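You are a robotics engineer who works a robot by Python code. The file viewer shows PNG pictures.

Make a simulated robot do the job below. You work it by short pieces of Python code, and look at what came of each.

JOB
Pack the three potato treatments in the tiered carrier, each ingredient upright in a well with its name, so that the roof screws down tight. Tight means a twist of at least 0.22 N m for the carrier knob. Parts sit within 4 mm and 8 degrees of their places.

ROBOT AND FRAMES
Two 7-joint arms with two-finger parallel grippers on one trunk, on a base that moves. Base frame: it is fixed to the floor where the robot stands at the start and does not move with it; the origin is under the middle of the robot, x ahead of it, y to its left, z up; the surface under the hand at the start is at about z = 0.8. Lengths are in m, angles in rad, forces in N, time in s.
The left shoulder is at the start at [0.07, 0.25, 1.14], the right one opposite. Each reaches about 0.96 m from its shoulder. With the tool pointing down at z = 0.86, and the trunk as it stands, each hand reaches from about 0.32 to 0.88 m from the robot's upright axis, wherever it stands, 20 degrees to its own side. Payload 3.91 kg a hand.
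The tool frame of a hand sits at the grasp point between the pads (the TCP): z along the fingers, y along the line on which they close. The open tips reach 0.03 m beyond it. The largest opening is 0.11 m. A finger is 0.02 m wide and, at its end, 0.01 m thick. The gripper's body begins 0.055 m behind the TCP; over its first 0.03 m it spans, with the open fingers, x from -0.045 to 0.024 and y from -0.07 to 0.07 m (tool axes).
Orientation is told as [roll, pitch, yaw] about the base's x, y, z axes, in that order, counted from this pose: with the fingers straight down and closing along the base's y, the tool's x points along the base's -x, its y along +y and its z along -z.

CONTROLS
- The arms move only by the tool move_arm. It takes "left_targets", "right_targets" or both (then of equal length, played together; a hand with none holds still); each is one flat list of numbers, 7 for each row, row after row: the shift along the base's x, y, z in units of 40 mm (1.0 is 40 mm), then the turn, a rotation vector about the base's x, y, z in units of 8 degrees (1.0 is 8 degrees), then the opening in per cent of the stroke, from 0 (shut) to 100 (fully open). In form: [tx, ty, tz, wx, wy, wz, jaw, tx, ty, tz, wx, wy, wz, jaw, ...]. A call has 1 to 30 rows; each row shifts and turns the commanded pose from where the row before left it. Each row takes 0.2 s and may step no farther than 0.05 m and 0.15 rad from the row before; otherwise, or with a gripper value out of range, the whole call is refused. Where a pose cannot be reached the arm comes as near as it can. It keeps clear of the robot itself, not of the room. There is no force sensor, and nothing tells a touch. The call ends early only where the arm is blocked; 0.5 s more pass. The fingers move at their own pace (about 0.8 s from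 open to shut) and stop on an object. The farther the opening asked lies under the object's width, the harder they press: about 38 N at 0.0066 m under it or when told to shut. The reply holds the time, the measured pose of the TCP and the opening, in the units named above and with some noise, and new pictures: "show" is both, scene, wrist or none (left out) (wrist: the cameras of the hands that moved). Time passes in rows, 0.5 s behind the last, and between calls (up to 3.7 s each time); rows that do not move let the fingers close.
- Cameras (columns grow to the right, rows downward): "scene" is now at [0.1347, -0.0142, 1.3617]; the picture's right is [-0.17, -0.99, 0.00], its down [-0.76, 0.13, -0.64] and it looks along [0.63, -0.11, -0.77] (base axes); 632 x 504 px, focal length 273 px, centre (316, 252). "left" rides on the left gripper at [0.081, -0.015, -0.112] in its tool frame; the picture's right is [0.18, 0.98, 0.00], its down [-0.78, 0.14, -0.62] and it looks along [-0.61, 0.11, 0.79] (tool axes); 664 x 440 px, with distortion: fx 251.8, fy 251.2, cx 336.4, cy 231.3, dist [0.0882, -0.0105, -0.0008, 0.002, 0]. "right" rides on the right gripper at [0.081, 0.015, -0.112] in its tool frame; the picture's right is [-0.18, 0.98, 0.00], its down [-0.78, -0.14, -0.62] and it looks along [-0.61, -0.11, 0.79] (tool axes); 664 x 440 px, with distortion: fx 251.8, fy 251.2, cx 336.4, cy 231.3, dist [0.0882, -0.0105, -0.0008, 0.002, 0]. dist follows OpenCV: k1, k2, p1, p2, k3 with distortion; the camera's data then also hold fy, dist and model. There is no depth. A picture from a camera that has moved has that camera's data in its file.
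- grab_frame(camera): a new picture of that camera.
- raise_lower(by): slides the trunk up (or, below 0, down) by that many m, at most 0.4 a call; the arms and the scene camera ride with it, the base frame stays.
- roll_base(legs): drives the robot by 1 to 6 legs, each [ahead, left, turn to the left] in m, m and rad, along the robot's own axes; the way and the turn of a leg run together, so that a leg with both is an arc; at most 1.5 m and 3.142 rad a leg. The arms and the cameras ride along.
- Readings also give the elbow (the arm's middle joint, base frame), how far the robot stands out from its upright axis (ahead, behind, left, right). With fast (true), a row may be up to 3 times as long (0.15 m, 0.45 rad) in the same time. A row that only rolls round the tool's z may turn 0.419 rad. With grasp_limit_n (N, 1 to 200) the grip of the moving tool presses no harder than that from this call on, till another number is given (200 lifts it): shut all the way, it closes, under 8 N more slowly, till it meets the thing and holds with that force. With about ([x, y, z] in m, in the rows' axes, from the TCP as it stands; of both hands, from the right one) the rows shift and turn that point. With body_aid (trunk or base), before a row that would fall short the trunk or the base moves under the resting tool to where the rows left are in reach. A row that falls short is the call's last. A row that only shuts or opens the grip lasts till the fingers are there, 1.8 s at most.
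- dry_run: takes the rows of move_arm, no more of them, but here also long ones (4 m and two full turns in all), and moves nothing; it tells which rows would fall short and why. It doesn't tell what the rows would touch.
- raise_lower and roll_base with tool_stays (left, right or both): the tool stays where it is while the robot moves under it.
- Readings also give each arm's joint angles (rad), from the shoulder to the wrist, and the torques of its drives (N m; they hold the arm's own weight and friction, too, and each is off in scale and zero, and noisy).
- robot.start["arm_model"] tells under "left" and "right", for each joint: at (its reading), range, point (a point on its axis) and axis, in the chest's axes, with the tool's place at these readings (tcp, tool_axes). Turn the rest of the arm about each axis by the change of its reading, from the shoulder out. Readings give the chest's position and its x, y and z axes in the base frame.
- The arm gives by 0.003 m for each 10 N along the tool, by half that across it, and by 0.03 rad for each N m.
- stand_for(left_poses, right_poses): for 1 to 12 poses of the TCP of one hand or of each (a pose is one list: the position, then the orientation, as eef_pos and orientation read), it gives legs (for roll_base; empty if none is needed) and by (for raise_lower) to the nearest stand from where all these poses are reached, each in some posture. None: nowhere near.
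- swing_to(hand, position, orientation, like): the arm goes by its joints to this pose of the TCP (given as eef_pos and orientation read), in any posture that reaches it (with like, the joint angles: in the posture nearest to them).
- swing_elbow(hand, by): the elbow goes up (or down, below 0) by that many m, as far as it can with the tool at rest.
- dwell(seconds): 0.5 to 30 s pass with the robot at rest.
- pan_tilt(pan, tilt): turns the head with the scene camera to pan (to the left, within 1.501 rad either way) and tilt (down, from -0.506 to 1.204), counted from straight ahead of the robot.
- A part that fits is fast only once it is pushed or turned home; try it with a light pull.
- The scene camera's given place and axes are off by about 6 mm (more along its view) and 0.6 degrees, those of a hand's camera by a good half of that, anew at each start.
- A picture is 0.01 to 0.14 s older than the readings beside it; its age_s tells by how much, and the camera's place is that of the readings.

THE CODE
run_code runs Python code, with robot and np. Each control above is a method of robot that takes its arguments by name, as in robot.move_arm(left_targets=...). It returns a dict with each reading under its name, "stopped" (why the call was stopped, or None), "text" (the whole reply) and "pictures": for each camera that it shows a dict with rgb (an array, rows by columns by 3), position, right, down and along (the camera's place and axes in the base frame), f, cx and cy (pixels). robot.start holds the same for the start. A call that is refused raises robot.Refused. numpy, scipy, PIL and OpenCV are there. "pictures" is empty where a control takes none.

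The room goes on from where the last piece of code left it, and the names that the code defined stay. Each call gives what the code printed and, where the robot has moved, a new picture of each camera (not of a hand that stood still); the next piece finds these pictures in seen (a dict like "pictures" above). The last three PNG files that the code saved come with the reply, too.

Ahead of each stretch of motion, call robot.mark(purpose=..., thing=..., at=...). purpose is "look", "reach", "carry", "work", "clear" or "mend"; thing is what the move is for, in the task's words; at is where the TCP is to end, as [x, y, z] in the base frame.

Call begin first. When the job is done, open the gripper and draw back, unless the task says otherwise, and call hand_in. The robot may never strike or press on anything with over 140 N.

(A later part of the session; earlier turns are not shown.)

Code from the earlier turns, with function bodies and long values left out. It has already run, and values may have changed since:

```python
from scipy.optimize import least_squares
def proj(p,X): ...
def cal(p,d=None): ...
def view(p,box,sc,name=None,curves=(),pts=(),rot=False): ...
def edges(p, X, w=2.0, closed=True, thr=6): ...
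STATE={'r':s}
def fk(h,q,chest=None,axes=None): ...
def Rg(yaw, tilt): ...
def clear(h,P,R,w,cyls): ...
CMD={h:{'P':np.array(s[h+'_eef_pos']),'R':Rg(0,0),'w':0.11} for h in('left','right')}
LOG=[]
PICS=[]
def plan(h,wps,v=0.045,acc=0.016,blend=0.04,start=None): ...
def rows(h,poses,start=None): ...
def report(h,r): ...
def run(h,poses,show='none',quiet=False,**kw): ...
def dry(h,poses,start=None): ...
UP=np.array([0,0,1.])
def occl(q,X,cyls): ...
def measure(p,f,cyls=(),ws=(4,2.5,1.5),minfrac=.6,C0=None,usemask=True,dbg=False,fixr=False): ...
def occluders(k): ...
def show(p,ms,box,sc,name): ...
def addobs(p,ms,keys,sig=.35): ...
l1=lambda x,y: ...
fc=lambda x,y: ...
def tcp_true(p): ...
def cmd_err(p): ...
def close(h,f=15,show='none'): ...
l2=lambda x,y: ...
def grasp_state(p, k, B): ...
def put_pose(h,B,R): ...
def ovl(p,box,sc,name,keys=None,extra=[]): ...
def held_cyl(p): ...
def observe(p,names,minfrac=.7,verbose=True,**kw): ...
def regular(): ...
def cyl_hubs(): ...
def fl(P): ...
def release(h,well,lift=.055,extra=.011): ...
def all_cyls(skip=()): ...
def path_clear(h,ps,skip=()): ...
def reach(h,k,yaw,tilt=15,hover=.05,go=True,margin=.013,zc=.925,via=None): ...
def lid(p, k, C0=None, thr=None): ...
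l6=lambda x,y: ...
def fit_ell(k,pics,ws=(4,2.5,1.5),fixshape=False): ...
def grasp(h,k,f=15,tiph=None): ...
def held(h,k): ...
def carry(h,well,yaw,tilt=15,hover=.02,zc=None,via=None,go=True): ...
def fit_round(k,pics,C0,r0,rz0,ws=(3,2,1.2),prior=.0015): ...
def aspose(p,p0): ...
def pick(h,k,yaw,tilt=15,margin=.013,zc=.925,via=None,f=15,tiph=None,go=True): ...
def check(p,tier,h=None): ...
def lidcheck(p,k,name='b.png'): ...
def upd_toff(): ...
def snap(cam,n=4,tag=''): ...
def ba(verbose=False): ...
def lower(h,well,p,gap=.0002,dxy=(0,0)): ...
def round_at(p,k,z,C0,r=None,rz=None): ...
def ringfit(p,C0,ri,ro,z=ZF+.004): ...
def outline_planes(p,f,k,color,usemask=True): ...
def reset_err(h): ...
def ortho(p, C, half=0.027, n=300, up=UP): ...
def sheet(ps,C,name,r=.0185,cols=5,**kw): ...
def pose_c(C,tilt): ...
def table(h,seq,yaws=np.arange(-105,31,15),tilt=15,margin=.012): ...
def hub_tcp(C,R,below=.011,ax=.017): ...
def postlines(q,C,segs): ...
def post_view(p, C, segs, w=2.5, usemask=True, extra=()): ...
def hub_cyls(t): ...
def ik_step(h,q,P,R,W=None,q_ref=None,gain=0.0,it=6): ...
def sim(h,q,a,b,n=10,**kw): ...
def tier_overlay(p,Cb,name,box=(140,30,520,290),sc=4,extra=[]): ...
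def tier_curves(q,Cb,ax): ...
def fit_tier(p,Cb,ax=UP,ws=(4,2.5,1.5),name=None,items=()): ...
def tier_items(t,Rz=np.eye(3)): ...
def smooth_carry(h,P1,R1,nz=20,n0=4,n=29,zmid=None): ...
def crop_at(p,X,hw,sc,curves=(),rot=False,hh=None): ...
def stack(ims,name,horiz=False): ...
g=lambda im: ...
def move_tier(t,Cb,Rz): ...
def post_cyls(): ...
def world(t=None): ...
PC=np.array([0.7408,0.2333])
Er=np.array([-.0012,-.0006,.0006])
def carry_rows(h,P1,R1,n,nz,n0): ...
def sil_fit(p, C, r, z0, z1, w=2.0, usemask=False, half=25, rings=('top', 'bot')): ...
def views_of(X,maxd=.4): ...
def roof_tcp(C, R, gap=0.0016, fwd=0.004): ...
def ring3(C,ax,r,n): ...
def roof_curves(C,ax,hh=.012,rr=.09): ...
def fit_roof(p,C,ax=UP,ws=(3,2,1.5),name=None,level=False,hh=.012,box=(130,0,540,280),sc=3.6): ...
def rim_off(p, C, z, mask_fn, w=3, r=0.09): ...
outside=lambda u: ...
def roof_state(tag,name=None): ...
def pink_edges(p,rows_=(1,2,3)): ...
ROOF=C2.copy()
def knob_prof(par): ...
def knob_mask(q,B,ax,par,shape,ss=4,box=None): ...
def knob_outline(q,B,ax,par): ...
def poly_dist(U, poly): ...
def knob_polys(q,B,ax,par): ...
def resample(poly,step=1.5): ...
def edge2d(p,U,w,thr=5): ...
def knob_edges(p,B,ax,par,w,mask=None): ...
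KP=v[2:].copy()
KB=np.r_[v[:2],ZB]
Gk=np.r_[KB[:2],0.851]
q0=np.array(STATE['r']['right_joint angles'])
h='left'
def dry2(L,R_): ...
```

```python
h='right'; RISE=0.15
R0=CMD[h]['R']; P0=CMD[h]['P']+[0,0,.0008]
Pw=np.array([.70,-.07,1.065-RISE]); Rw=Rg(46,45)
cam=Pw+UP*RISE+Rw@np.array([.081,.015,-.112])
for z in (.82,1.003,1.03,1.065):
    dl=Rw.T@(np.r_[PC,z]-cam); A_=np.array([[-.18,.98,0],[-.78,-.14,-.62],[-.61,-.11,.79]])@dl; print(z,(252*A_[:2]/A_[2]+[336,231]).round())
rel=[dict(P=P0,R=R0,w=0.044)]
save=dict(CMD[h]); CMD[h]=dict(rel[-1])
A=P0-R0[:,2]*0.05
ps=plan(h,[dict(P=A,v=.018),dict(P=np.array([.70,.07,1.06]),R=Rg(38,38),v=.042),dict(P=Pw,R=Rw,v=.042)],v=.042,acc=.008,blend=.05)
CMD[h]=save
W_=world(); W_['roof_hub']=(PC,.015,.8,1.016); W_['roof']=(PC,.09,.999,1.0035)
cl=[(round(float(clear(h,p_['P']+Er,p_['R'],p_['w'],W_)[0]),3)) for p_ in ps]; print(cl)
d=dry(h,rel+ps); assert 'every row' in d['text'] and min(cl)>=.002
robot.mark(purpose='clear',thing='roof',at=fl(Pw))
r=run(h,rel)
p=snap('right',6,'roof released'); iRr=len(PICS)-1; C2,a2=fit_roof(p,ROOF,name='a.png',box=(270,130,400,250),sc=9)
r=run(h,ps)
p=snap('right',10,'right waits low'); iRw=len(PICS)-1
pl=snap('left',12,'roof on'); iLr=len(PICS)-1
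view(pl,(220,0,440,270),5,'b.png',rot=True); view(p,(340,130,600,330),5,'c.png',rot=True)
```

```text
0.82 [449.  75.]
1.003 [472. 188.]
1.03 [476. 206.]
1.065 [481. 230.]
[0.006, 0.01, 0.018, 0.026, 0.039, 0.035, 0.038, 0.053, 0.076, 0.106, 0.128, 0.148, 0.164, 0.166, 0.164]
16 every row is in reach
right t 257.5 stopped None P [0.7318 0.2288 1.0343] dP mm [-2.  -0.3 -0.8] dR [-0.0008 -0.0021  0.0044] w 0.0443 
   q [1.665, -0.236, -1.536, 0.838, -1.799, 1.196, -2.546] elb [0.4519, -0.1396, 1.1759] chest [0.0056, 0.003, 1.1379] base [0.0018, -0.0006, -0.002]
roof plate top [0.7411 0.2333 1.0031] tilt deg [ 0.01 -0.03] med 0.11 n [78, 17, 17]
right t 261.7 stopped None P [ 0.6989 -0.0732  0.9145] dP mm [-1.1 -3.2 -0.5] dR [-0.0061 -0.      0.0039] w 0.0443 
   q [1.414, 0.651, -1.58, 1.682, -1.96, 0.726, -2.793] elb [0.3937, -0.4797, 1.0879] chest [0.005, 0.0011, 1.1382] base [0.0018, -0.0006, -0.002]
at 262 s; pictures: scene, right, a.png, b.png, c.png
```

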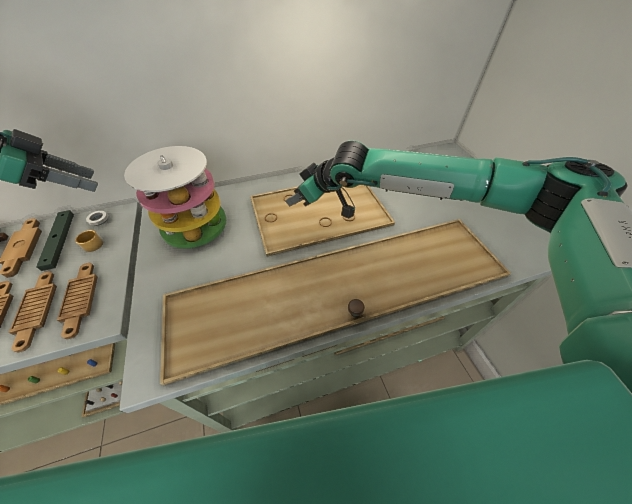

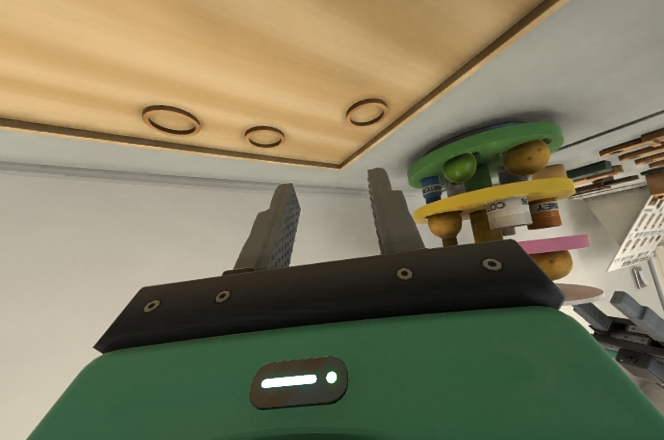

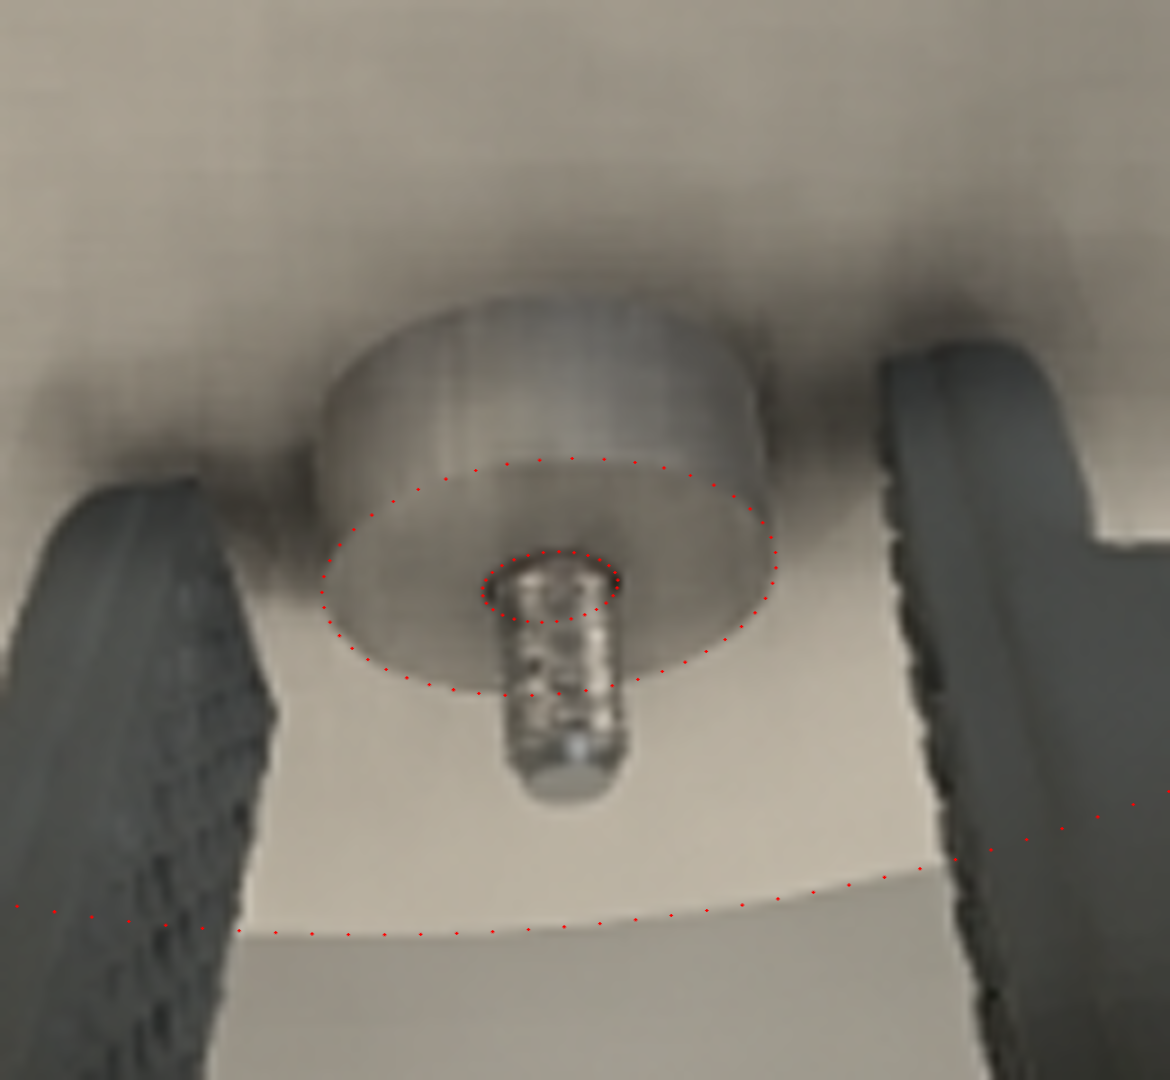

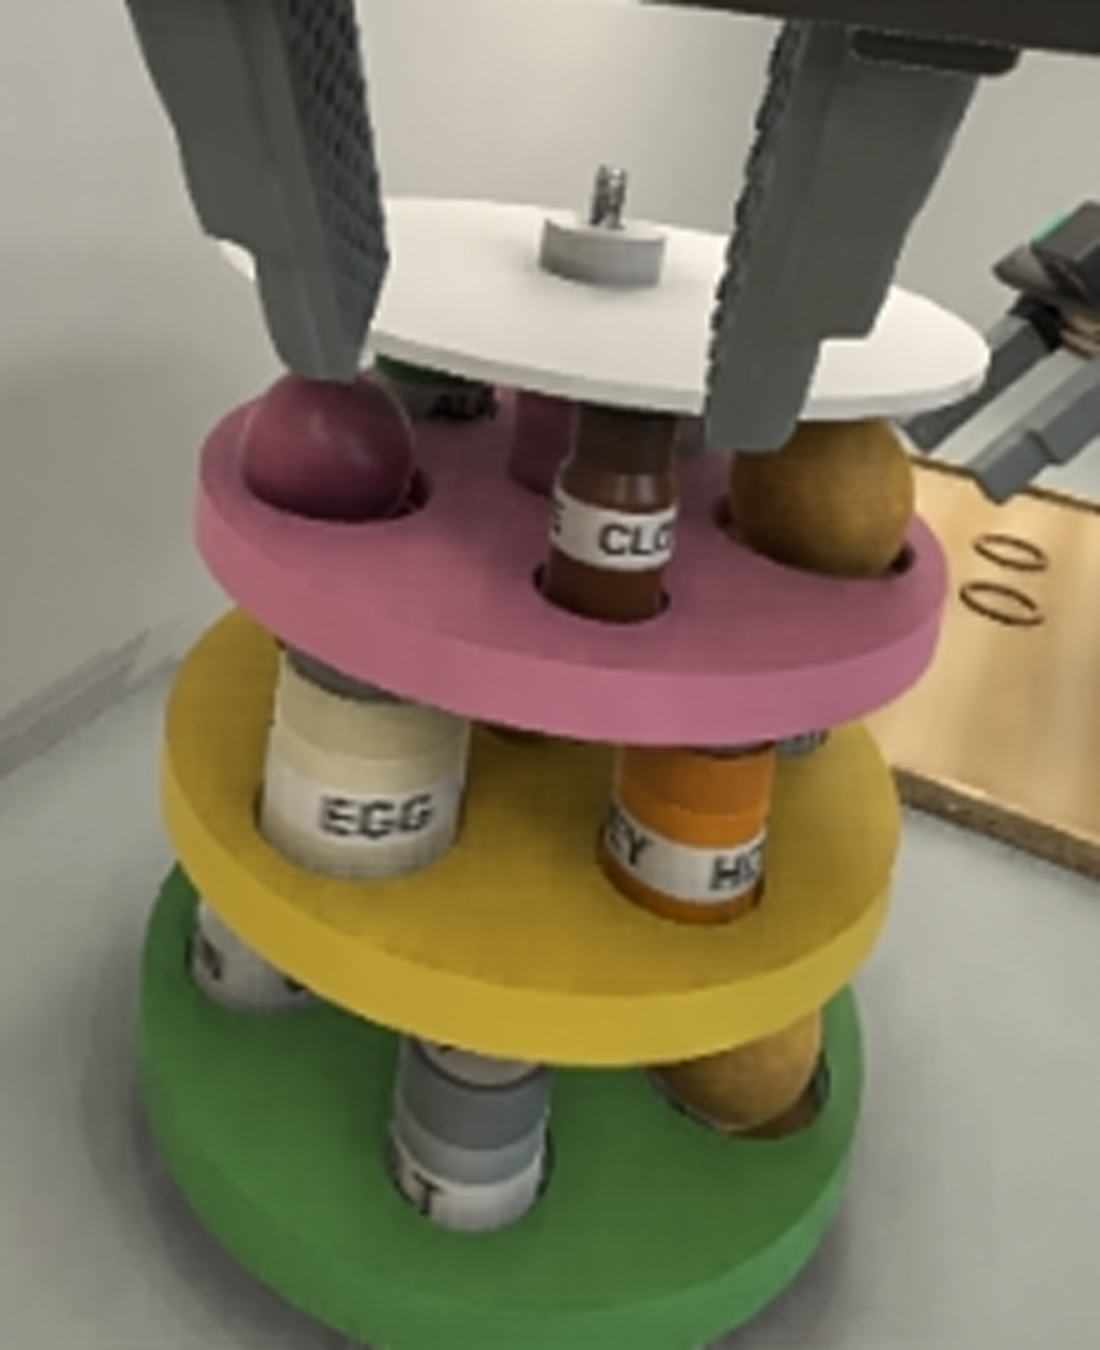

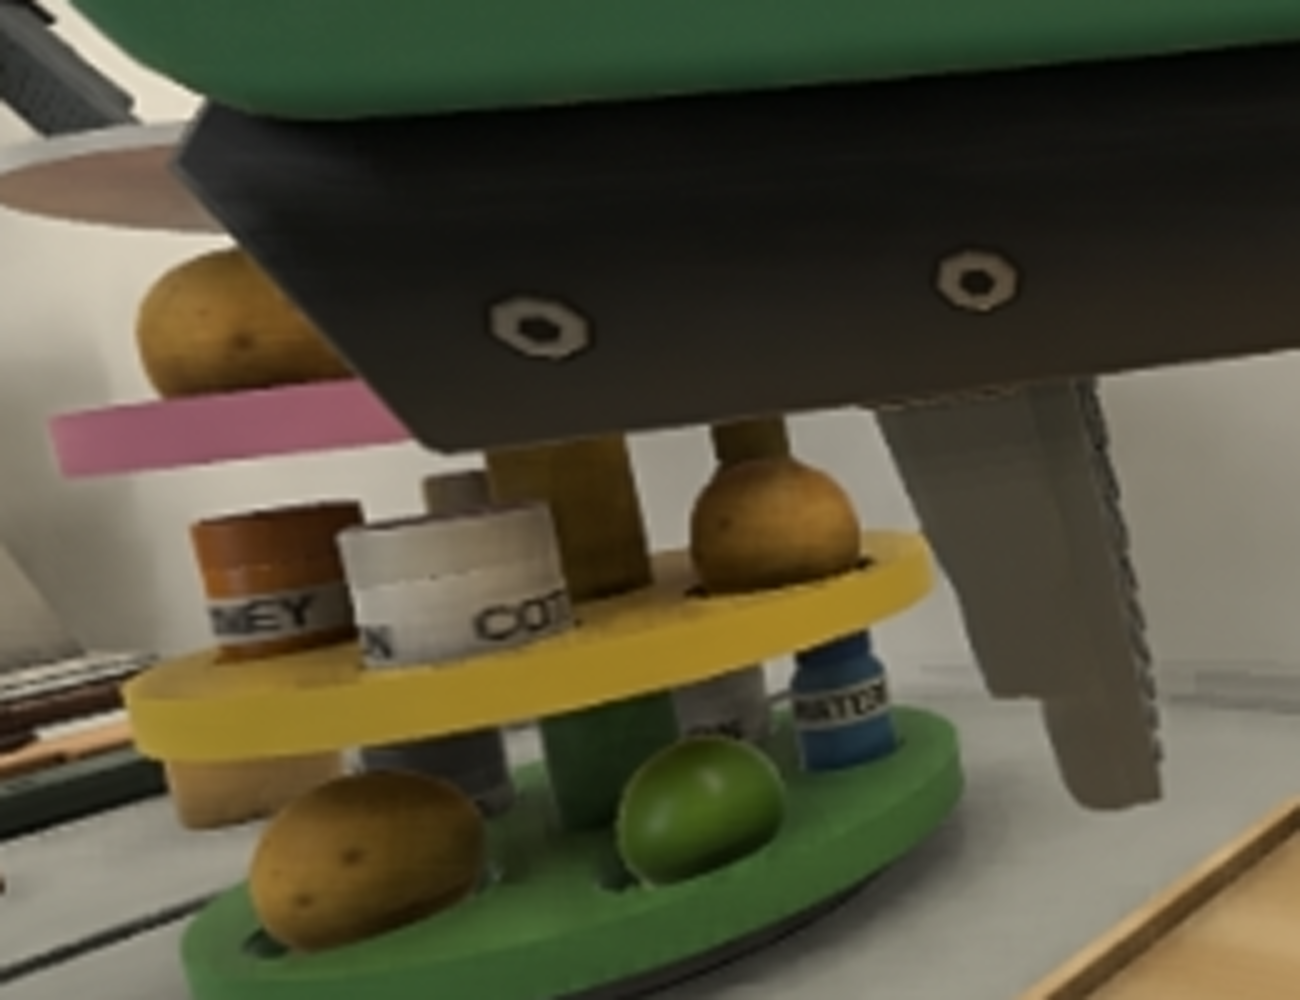

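```python
h='left'
Rk=Rg(5,0); Gk=np.r_[KB[:2],0.851]; El=np.array([-.0016,.0024,.001])
B=Gk+UP*.035-El
ps=plan(h,[dict(P=np.array([.53,.27,1.035]),R=Rg(-45,28),w=.05),dict(P=np.array([.41,-.09,.93]),R=Rg(0,4),w=.052),dict(P=B,R=Rk,w=.052,v=.03)],v=.045,acc=.009,blend=.08)
W_=world(); W_['roof']=(PC,.09,.8,1.0035)
cl=[(round(float(clear(h,p_['P']+El,p_['R'],p_['w'],W_)[0]),3)) for p_ in ps]; print(cl)
d=dry(h,ps); assert 'every row' in d['text'] and min(cl)>=.008
robot.mark(purpose='reach',thing='carrier knob',at=fl(Gk))
r=run(h,ps); print(r['left_joint torques'])
p=snap('left',8,'above knob')
def fit_knob(p,B,ax=UP,ws=(5,3,1.5),mask=None,name=None,free='xyz',par=None,sc=8,hw=50):
    par=KP if par is None else par; q=cal(p); v=np.r_[B,np.array(ax[:2])/ax[2]]; idx={'xy':[0,1],'xyz':[0,1,2],'all':[0,1,2,3,4]}[free]
    for w in ws:
        E=knob_edges(p,v[:3],np.r_[v[3:],1],par,w,mask)
        def f(x):
            u=v.copy(); u[idx]=x; return np.concatenate([poly_dist(e,pl_) for e,pl_ in zip(E,knob_polys(q,u[:3],np.r_[u[3:],1],par)) if len(e)])
        o=least_squares(lambda x:f(v[idx]+(x-1)*np.array([1,1,1,20,20])[idx]),np.ones(len(idx)),loss='cauchy',f_scale=.4,diff_step=5e-5,x_scale=.001); v[idx]+=(o.x-1)*np.array([1,1,1,20,20])[idx]
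    a=np.r_[v[3:],1]; a/=np.linalg.norm(a)
    print('knob bottom',v[:3],'tilt',np.degrees(v[3:]).round(2),'med',np.median(abs(o.fun)).round(2),[len(e) for e in E])
    if name:
        u=proj(q,v[:3]+a*.02)[0]; view(p,(u[0]-hw,u[1]-hw,u[0]+hw,u[1]+hw),sc,name,knob_outline(q,v[:3],a,par),pts=np.vstack(E)[::2])
    return v[:3],a
K1,_=fit_knob(p,KB,free='xy'); K2,_=fit_knob(p,K1,name='a.png')
```

```text
[0.05, 0.047, 0.044, 0.044, 0.053, 0.068, 0.086, 0.105, 0.121, 0.132, 0.152, 0.177, 0.145, 0.106, 0.074, 0.054, 0.04, 0.028, 0.021, 0.019]
20 every row is in reach
left t 266.4 stopped None P [ 0.3943 -0.1514  0.8855] dP mm [-2.2  1.6  0.5] dR [ 0.0041 -0.0006 -0.0003] w 0.0505 
   q [1.321, -0.044, -1.52, 1.78, 1.333, -1.684, 1.892] elb [0.4583, 0.214, 1.0398] chest [0.0043, -0.0024, 1.1379] base [0.0018, -0.0006, -0.002]
[24.22, -4.74, 11.02, 5.57, 0.06, -0.24, -0.35]
knob bottom [ 0.3948 -0.1505  0.8055] tilt [0. 0.] med 0.06 [0, 89]
knob bottom [ 0.3946 -0.1505  0.8058] tilt [0. 0.] med 0.05 [0, 90]
at 266 s; pictures: scene, left, a.png
```

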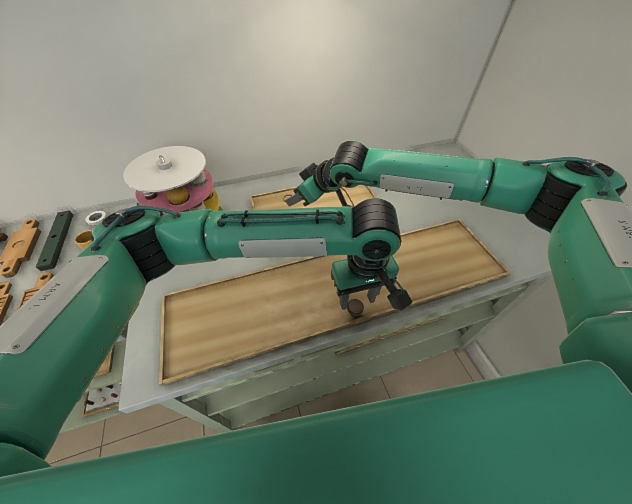

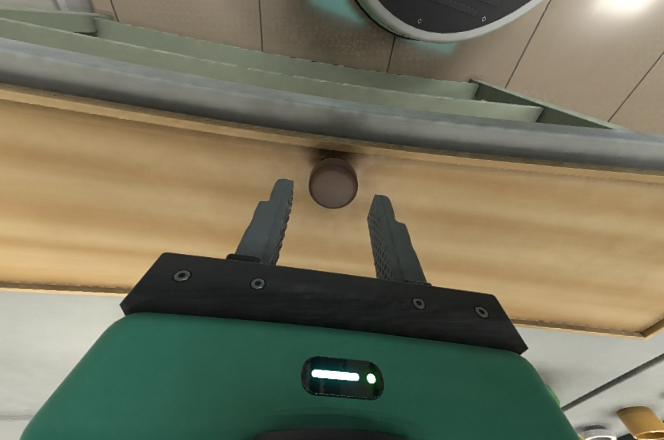

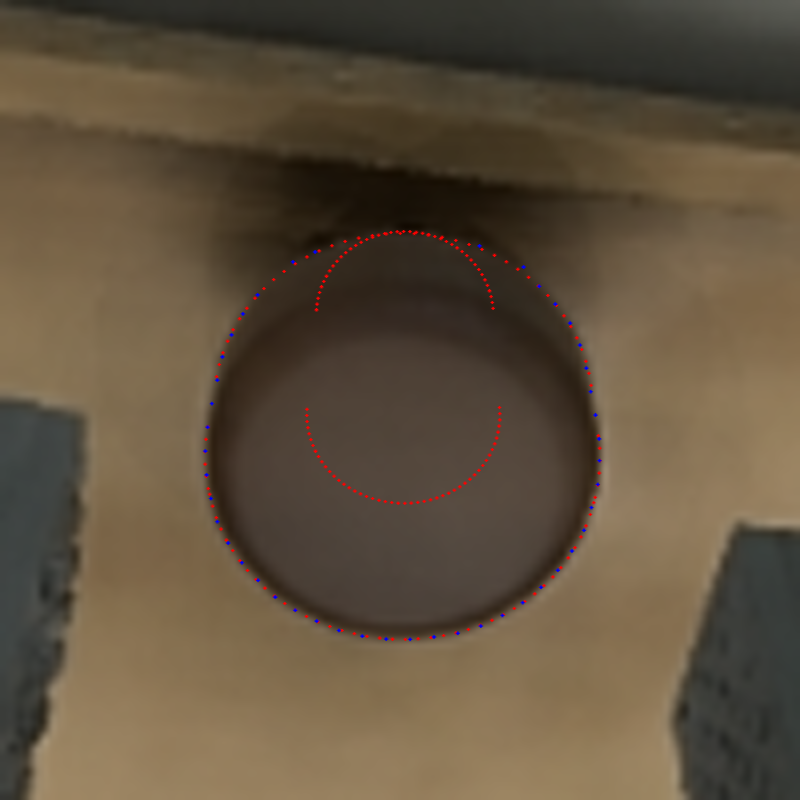

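```python
h='left'
P,Rt=tcp_true(p); d=np.r_[K1[:2],0.851]-P; print(d)
Pg=CMD[h]['P']+d
ps=plan(h,[dict(P=Pg+UP*.018),dict(P=Pg)],v=.010,acc=.004,blend=.01)
r=run(h,ps); print(r['left_joint torques'])
p=snap('left',8,'at knob'); P,Rt=tcp_true(p)
K1,_=fit_knob(p,K1,free='xy'); print('in tool',Rt.T@(K1+UP*.028-P)); K2,_=fit_knob(p,K1,name='a.png'); print('in tool',Rt.T@(K2+UP*.028-P), 'tool z',Rt[:,2])
```

```text
[-0.0001  0.0004 -0.0344]
left t 268.1 stopped None P [ 0.3966 -0.1501  0.8506] dP mm [0.1 2.5 0. ] dR [ 0.0041 -0.0006 -0.0003] w 0.0505 
   q [1.278, -0.037, -1.574, 1.759, 1.279, -1.637, 1.876] elb [0.4529, 0.2144, 1.0258] chest [0.0053, -0.0022, 1.141] base [0.0018, -0.0006, -0.002]
[22.69, -5.78, 10.96, 5.99, -0.07, -0.11, -0.35]
knob bottom [ 0.3941 -0.1499  0.8055] tilt [0. 0.] med 0.08 [0, 102]
in tool [0.0012 0.0002 0.0178]
knob bottom [ 0.3944 -0.1498  0.8051] tilt [0. 0.] med 0.07 [0, 102]
in tool [0.0009 0.0002 0.0182] tool z [ 0.0001  0.0034 -1.    ]
at 268 s; pictures: scene, left, a.png
```

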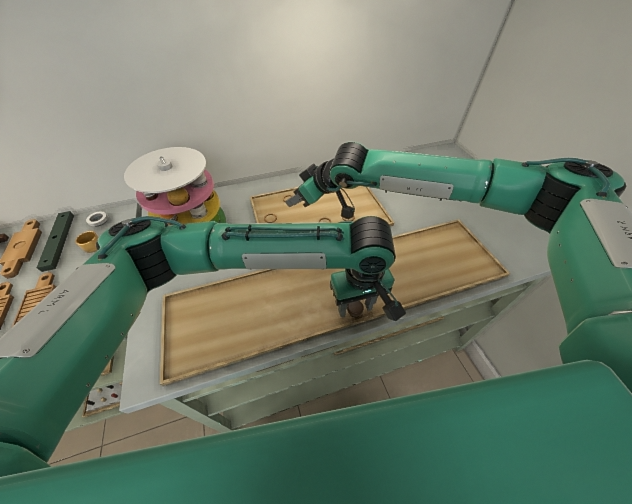

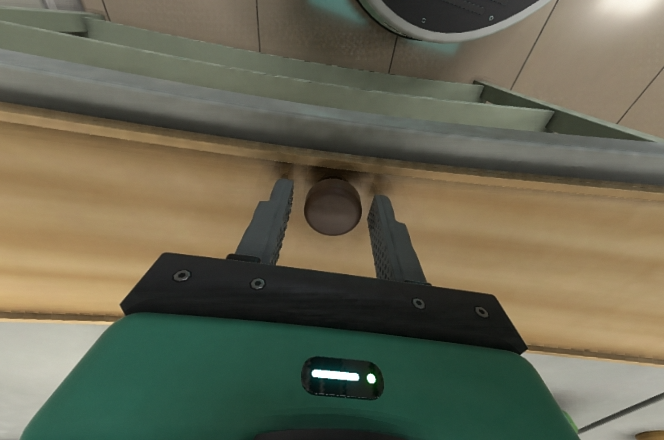

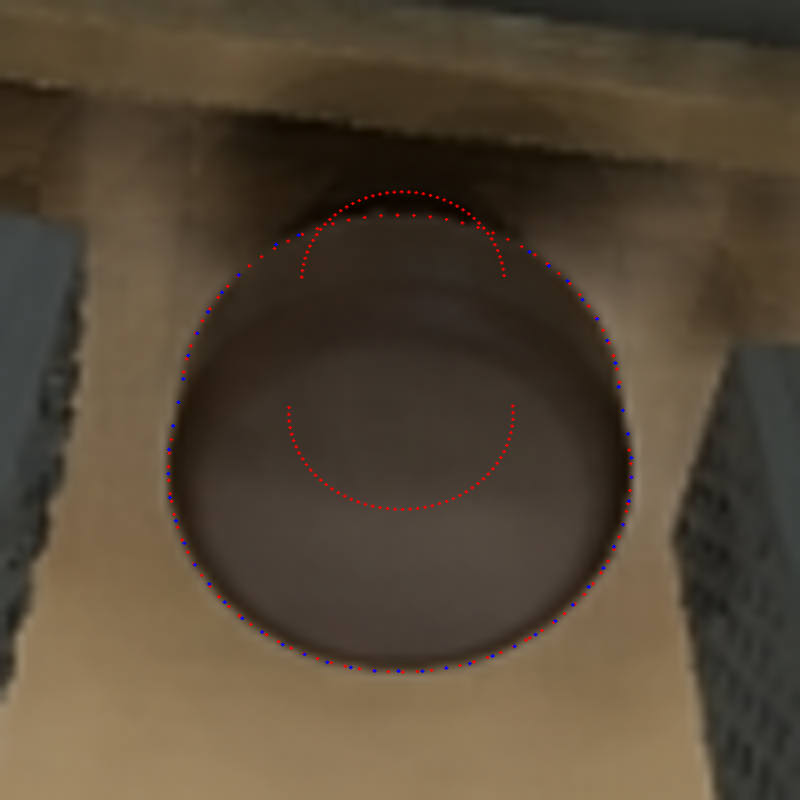

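```python
h='left'
Pn=CMD[h]['P']+Rk@np.array([.0010,.0002,0])
r=run(h,[dict(CMD[h],P=Pn),dict(CMD[h],P=Pn),dict(CMD[h],P=Pn,w=0.0)],grasp_limit_n=15)
p=snap('left',8,'knob gripped'); P,Rt=tcp_true(p); iKg=len(PICS)-1
K1,_=fit_knob(p,K1,free='xy'); print('in tool',Rt.T@(K1+UP*.028-P)); K2,_=fit_knob(p,K1,name='a.png'); print('in tool',Rt.T@(K2+UP*.028-P), 'tool z',Rt[:,2])
KH={'b':Rt.T@((K1+K2)/2-P),'ax':Rt.T@UP}; print(KH)
# carry after the trunk's rise (tested by lowering the goal instead)
Pp=np.r_[PC,1.0305+.008+KH['b'][2]]-El
for yw in (110,120,128):
    ps=plan(h,[dict(P=np.r_[(CMD[h]['P']+Pp)[:2]/2+[-.02,.02],1.095-RISE],R=Rg((5+yw)/2,0)),dict(P=Pp-UP*RISE,R=Rg(yw,0))],v=.047,acc=.009,blend=.15)
    q=np.array(r['left_joint angles']); a=CMD[h]
    for p_ in ps: q=sim(h,q,a,p_,n=1); a=p_
    print(yw,len(ps),q.round(2))
```

```text
left t 269.7 stopped None P [ 0.3953 -0.151   0.8507] dP mm [-0.1  1.5  0.1] dR [ 0.0037  0.0033 -0.0003] w 0.0346 
   q [1.276, -0.035, -1.571, 1.763, 1.283, -1.637, 1.876] elb [0.4537, 0.216, 1.0247] chest [0.0053, -0.0021, 1.141] base [0.0018, -0.0006, -0.002]
knob bottom [ 0.3953 -0.1505  0.8055] tilt [0. 0.] med 0.09 [0, 93]
in tool [-0.0007 -0.0002  0.0181]
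knob bottom [ 0.3953 -0.1505  0.8054] tilt [0. 0.] med 0.09 [0, 93]
in tool [-0.0007 -0.0002  0.0181] tool z [-0.0038  0.0026 -1.    ]
{'b': array([-0.0008, -0.0003,  0.0461]), 'ax': array([ 0.0036,  0.003 , -1.    ])}
110 18 [ 1.4   0.5  -1.29  1.13  1.35 -1.68  2.52]
120 20 [ 1.39  0.5  -1.28  1.13  1.34 -1.69  2.69]
128 21 [ 1.39  0.49 -1.27  1.13  1.33 -1.7   2.83]
at 270 s; pictures: scene, left, a.png
```

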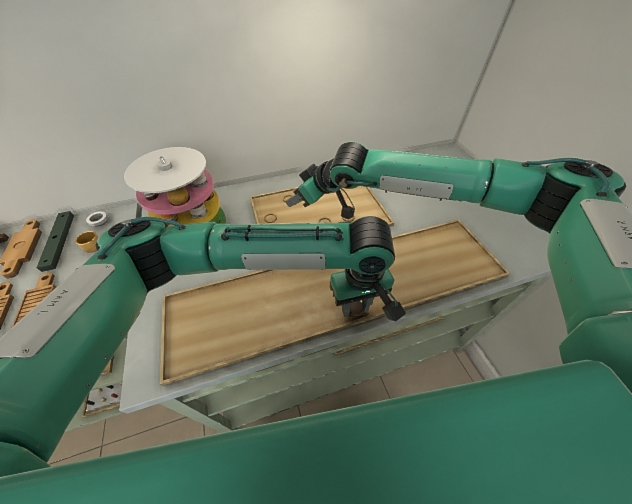

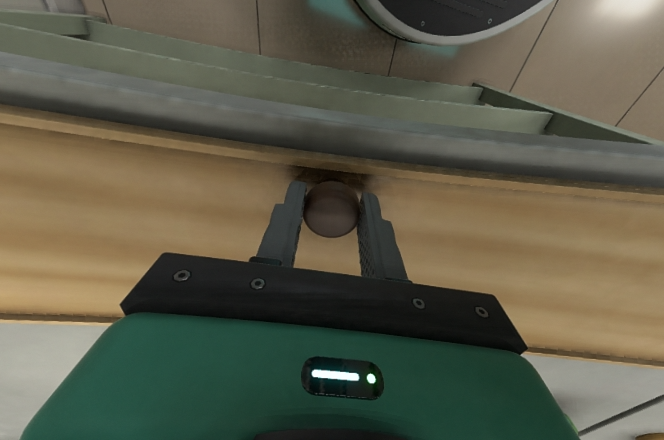

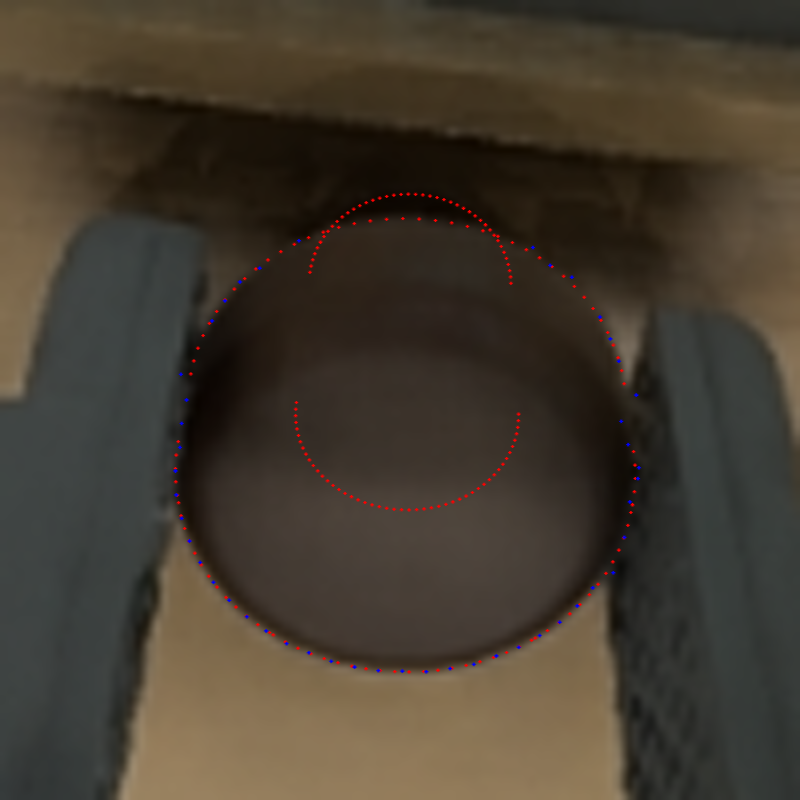

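```python
h='left'
robot.mark(purpose='carry',thing='carrier knob',at=fl(np.r_[PC,1.075]))
r=robot.raise_lower(by=RISE); print(r['text'])
for hh in CMD: CMD[hh]=dict(CMD[hh],P=CMD[hh]['P']+UP*RISE)
STATE['r']=r; LOG.append((h,dict(CMD[h]),{k:v for k,v in r.items() if k!='pictures'})); report('left',r); report('right',r)
YW=126; Rs=Rg(YW,0); El2=np.array([-.0012,.002,.0008])
Pp=np.r_[PC,1.0305+.008]-Rs@KH['b']-El2
M=np.r_[(CMD[h]['P']+Pp)[:2]/2+[-.02,.02],1.10]
ps=plan(h,[dict(P=M,R=Rg((5+YW)/2,0)),dict(P=Pp,R=Rs)],v=.047,acc=.009,blend=.15)
X=np.array([x['P'] for x in ps]); print(np.c_[np.linalg.norm(X[:,:2]-PC,axis=1),X[:,2]-KH['b'][2]].round(3).T)
d=dry(h,ps)
```

```text
time: 272.1
left_eef_pos: [0.3942, -0.1505, 1.0017]
left_orientation: [0.004, 0.003, 0.087]
left_gripper_width: 0.0346
left_joint angles: [1.285, -0.037, -1.573, 1.765, 1.292, -1.634, 1.88]
left_joint torques: [23.7, -5.81, 11.43, 5.71, 0.16, -0.32, -0.26]
left_elbow: [0.4537, 0.217, 1.1761]
right_eef_pos: [0.6987, -0.0731, 1.0638]
right_orientation: [-0.005, -0.784, 0.81]
right_gripper_width: 0.0443
right_joint angles: [1.408, 0.651, -1.571, 1.682, -1.963, 0.731, -2.793]
right_joint torques: [27.12, 0.19, 9.5, 2.46, -0.5, -0.65, 0.21]
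right_elbow: [0.3966, -0.4766, 1.2382]
trunk travel left (down, up): [-0.725, 0.215]
robot x, y, heading: [0.0018, -0.0006, -0.002]
stands out: [0.742, 0.29, 0.31, 0.549]
chest position: [0.0066, -0.0018, 1.2894]
chest axes: [[1.0, 0.0, -0.0046], [0.0, 1.0, 0.0013], [0.0046, -0.0013, 1.0]]
head pan, tilt: [-0.173, 0.874]
left t 272.1 stopped None P [ 0.3942 -0.1505  1.0017] dP mm [-1.2  2.   1.1] dR [ 0.0037  0.0033 -0.0003] w 0.0346 
   q [1.285, -0.037, -1.573, 1.765, 1.292, -1.634, 1.88] elb [0.4537, 0.217, 1.1761] chest [0.0066, -0.0018, 1.2894] base [0.0018, -0.0006, -0.002]
right t 272.1 stopped None P [ 0.6987 -0.0731  1.0638] dP mm [-1.3 -3.1 -1.2] dR [-0.0035 -0.0016  0.0036] w 0.0443 
   q [1.408, 0.651, -1.571, 1.682, -1.963, 0.731, -2.793] elb [0.3966, -0.4766, 1.2382] chest [0.0066, -0.0018, 1.2894] base [0.0018, -0.0006, -0.002]
[[0.513 0.502 0.484 0.46  0.429 0.395 0.361 0.326 0.291 0.256 0.223 0.19  0.157 0.123 0.089 0.058 0.034 0.017 0.006 0.003]
 [0.956 0.961 0.967 0.977 0.988 1.001 1.014 1.024 1.032 1.038 1.042 1.045 1.046 1.045 1.043 1.041 1.04  1.039 1.038 1.038]]
20 every row is in reach
at 272 s; pictures: scene, right, left
```

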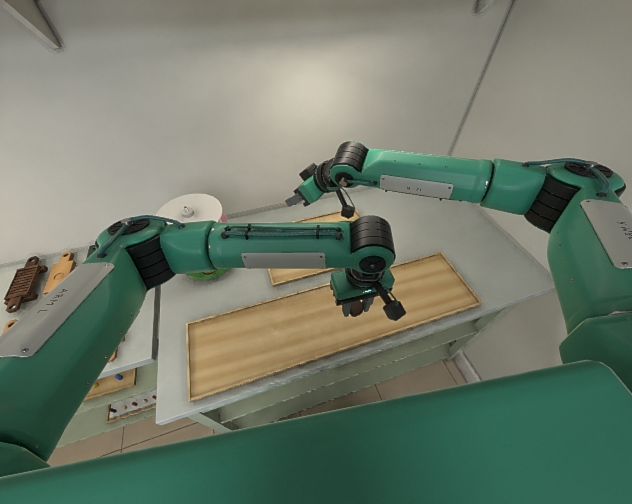

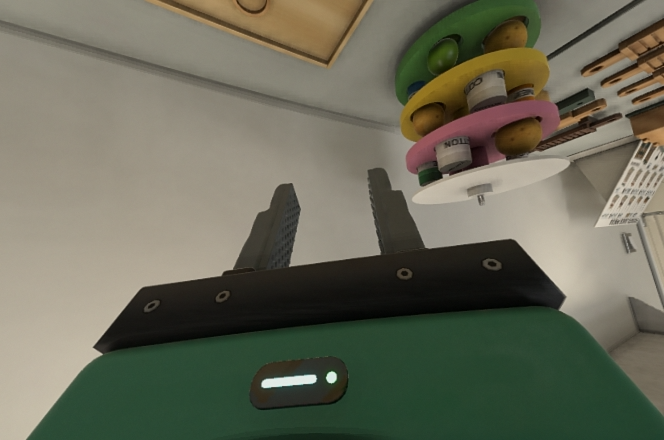

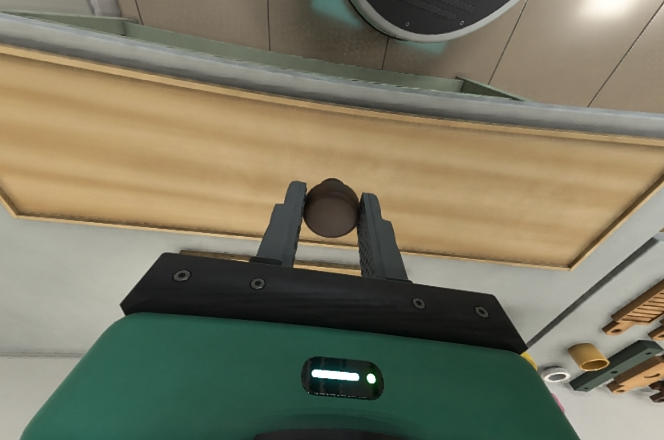

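```python
h='left'
pr0=snap('right',14,'stud from right'); iSr=len(PICS)-1
r=run(h,ps); print(r['left_joint torques']); print([l for l in r['text'].split('\n') if 'allow' in l])
p=snap('left',8,'knob over stud'); P,Rt=tcp_true(p); print(cmd_err(p))
Kb,Ka=fit_knob(p,P+Rt@KH['b'],Rt@KH['ax'],ws=(3,2,1.5),name='a.png',free='all'); print('in hand',Rt.T@(Kb-P),Rt.T@Ka)
Kb,Ka=fit_knob(p,P+Rt@KH['b'],Rt@KH['ax'],ws=(3,2,1.5),free='xyz'); print('in hand',Rt.T@(Kb-P),Rt.T@Ka)
view(p,(130,20,540,300),3.6,'b.png',roof_curves(np.r_[PC,1.0032],UP))
pr=snap('right',14,'knob over stud side')
view(pr,(440,165,530,245),14,'c.png',knob_outline(cal(pr),Kb,Ka,KP)+postlines(cal(pr),PC,[(1.016,1.0305,.004)]),rot=True)
```

```text
left t 277.2 stopped None P [0.7414 0.2315 1.0854] dP mm [-0.8  1.   1.6] dR [-0.0018  0.0024  0.0059] w 0.0346 
   q [1.391, 0.508, -1.267, 1.164, 1.337, -1.7, 2.819] elb [0.4242, 0.4285, 1.2376] chest [0.0069, 0.0009, 1.2923] base [0.0018, -0.0006, -0.002]
[32.14, -0.9, 10.52, 5.36, -0.01, -0.32, -0.34]
["left joints allow a turn about the tool's z of: [5.76, -0.175]"]
(array([-0.0019,  0.0016,  0.001 ]), array([-0.0002,  0.0013,  0.0054]))
knob bottom [0.7405 0.2332 1.0387] tilt [-1.1  -0.61] med 0.1 [12, 98]
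in hand [-0.0007 -0.0008  0.0461] [-0.0034  0.0229 -0.9997]
knob bottom [0.74   0.233  1.0387] tilt [ 0.06 -0.25] med 0.13 [12, 98]
in hand [-0.0009 -0.0003  0.0461] [ 0.0036  0.003  -1.    ]
at 277 s; pictures: scene, left, a.png, b.png, c.png
```

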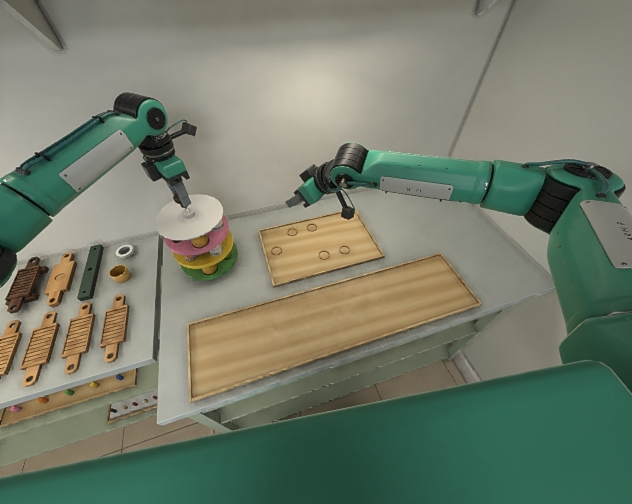

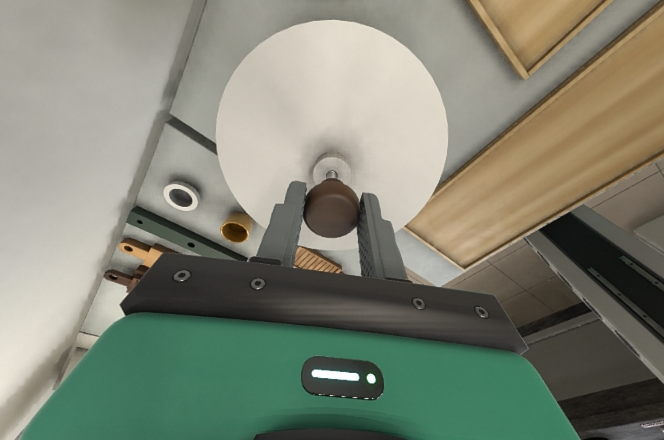

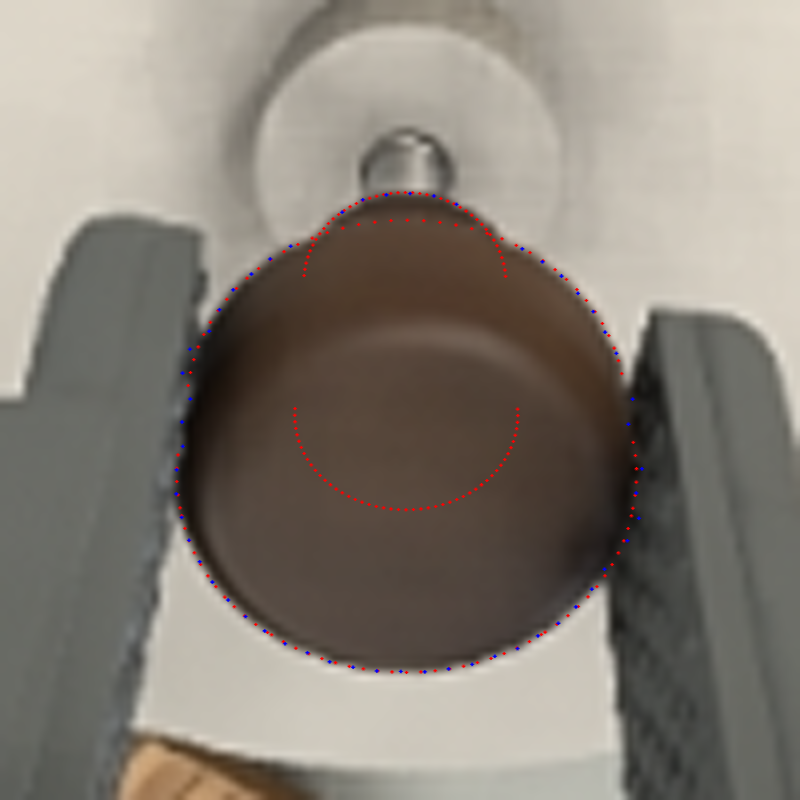

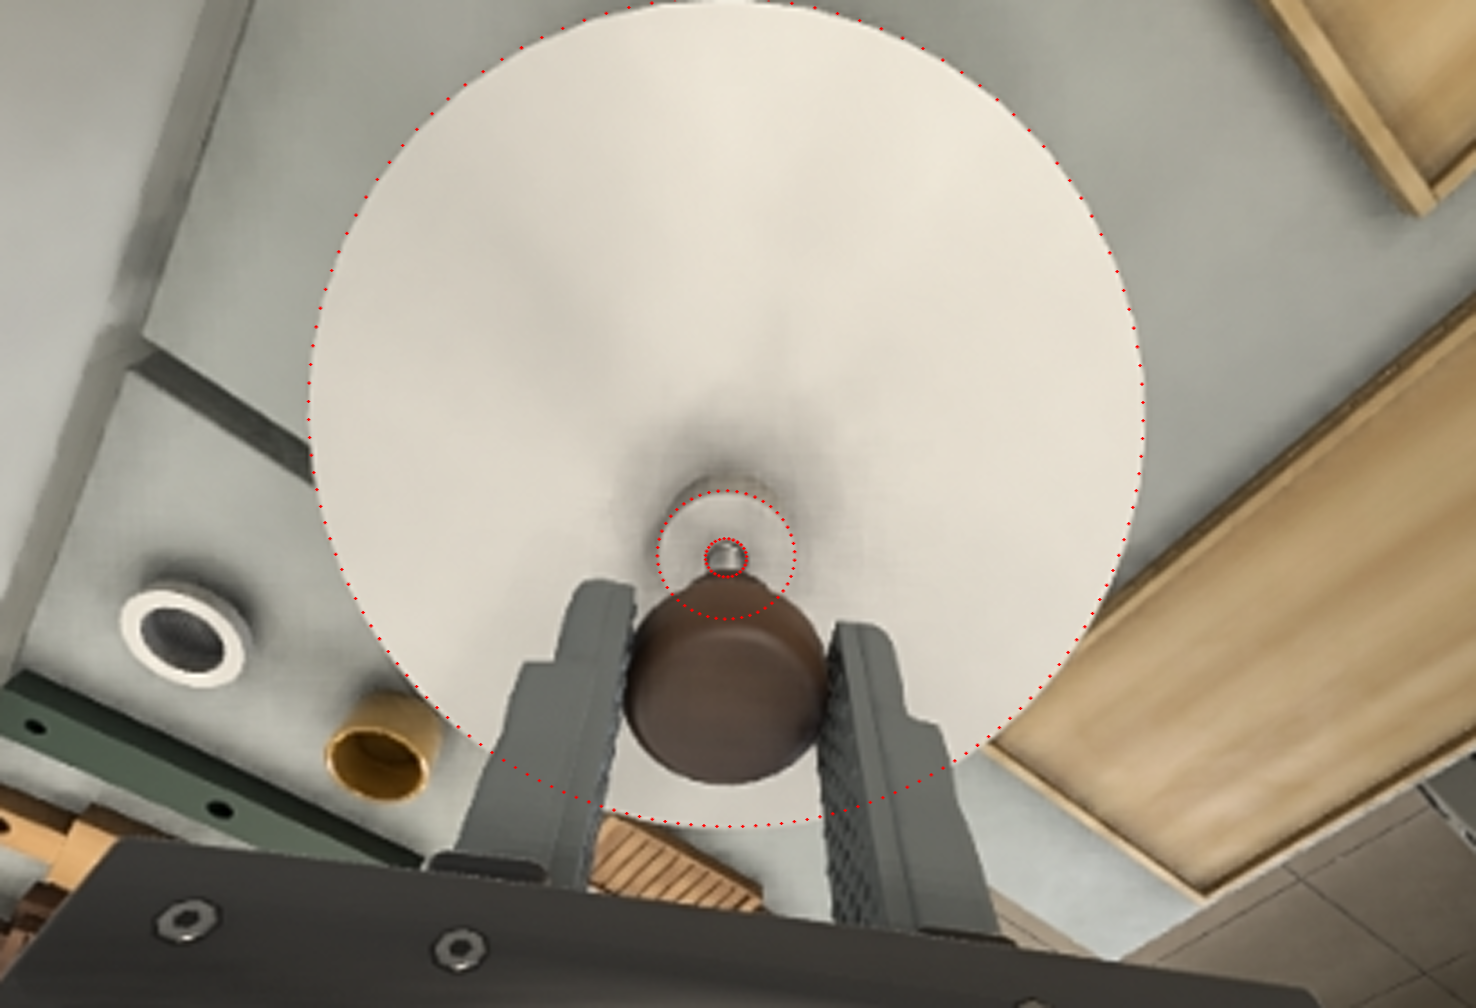

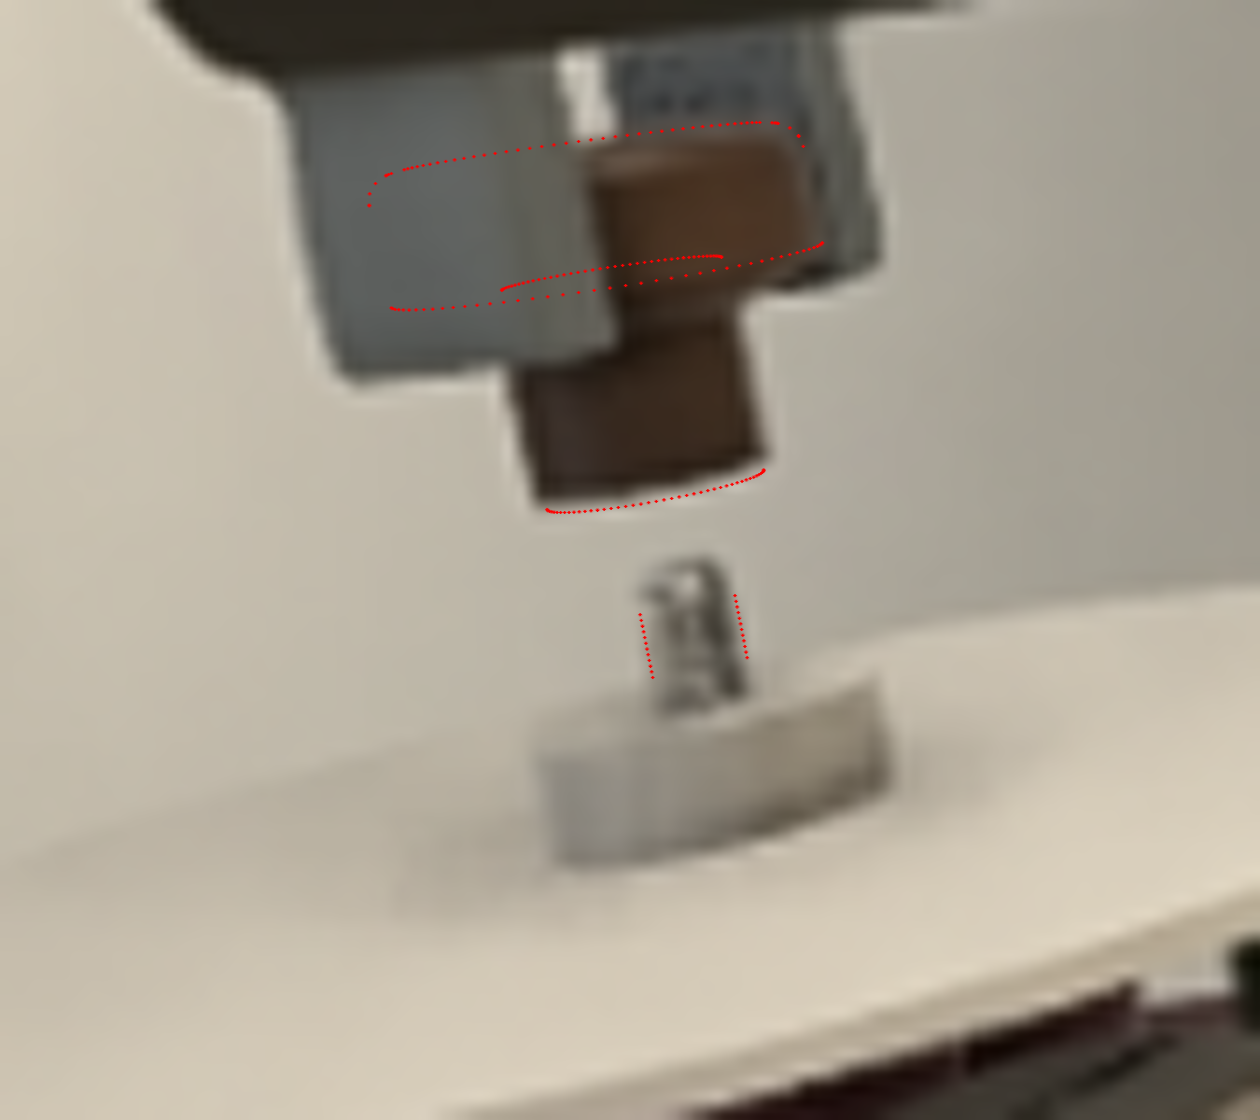

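```python
def fit_roof_top(p,C,ws=(3,1.5),level=True):
    q=cal(p); H,W=p['rgb'].shape[:2]; v=np.r_[C,0,0]
    for w in ws:
        X=ring3(v[:3],np.r_[v[3:],1],.09,200); uv,ok,g=edges(p,X,w,closed=True,thr=8); u0=proj(q,X); ui=np.clip(u0,0,[W-1,H-1]).astype(int)
        ok&=~((u0[:,0]>250)&(u0[:,0]<415)&(u0[:,1]>175))&(u0[:,1]<250)
        t=np.roll(u0,-1,0)-np.roll(u0,1,0); t/=np.linalg.norm(t,axis=1,keepdims=True); n=np.stack([t[:,1],-t[:,0]],1)
        f=lambda v:np.r_[((proj(q,ring3(v[:3],np.r_[v[3:],1],.09,200))-uv)*n).sum(1)[ok],v[3:]*(3000 if level else 1)]
        o=least_squares(f,v,loss='soft_l1',f_scale=.4,x_scale=[.001]*3+[.01]*2); v=o.x
    return v[:3],np.degrees(v[3:]),np.median(abs(o.fun)),ok.sum()
def knob_state(tag,side=True,name=None,gripped=True):
    p=snap('left',6,tag); P,Rt=tcp_true(p)
    C,t_,e,n=fit_roof_top(p,np.r_[PC,1.0032]); 
    print('roof',C.round(4),'e %.2f'%e,'| TCP-roof mm',((P-C)*1000).round(2),'tool',(Rt.T@(P-C)*1000).round(2),'lean deg',np.degrees(Rt[:2,2]).round(2))
    return p,P,Rt,C
C,t_,e,n=fit_roof_top(p,np.r_[PC,1.0032]); print(C,t_,e,n); print(fit_roof_top(p,np.r_[PC,1.0032],level=False))
print('knob - roof',(Kb-C)*1000)
print('stem',sil_fit(pr,PC,.0095,1.041,1.049,w=2.5),'hub',sil_fit(pr,PC,.015,1.006,1.013,w=2.5),'stud',sil_fit(pr,PC,.0037,1.018,1.027,w=1.5))
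for pp in (PICS[iRr],):
    Cr,_=fit_roof(pp,ROOF); print('stud vs roof (right cam)',sil_fit(pp,Cr,.0038,1.018,1.027,w=1.5))
print('stud vs roof hub (left cam)',sil_fit(PICS[iLr],PC,.0038,1.019,1.027,w=1.5),sil_fit(PICS[iLr],PC,.015,1.006,1.013,w=2))
```

```text
[0.7404 0.2334 1.004 ] [ 0.0002 -0.0002] 0.1207311237752744 135
(array([0.7404, 0.2333, 1.004 ]), array([ 0.1082, -0.1005]), np.float64(0.11505654176965374), np.int64(135))
knob - roof [-0.3554 -0.4067 34.6491]
stem (array([-0.937,  0.35 ]), array([0.59, 1.11])) hub (array([-0.937,  0.35 ]), array([ 0.46, -0.55])) stud (array([-0.937,  0.35 ]), array([0.29, 0.29]))
roof plate top [0.7411 0.2333 1.0031] tilt deg [ 0.01 -0.03] med 0.11 n [78, 17, 17]
stud vs roof (right cam) (array([-0.387,  0.922]), array([ 0.07, -0.51]))
stud vs roof hub (left cam) (array([0.885, 0.466]), array([-0.6 , -1.06])) (array([0.885, 0.466]), array([-0.75, -1.07]))
at 277 s; pictures: none, as the robot has not moved
```

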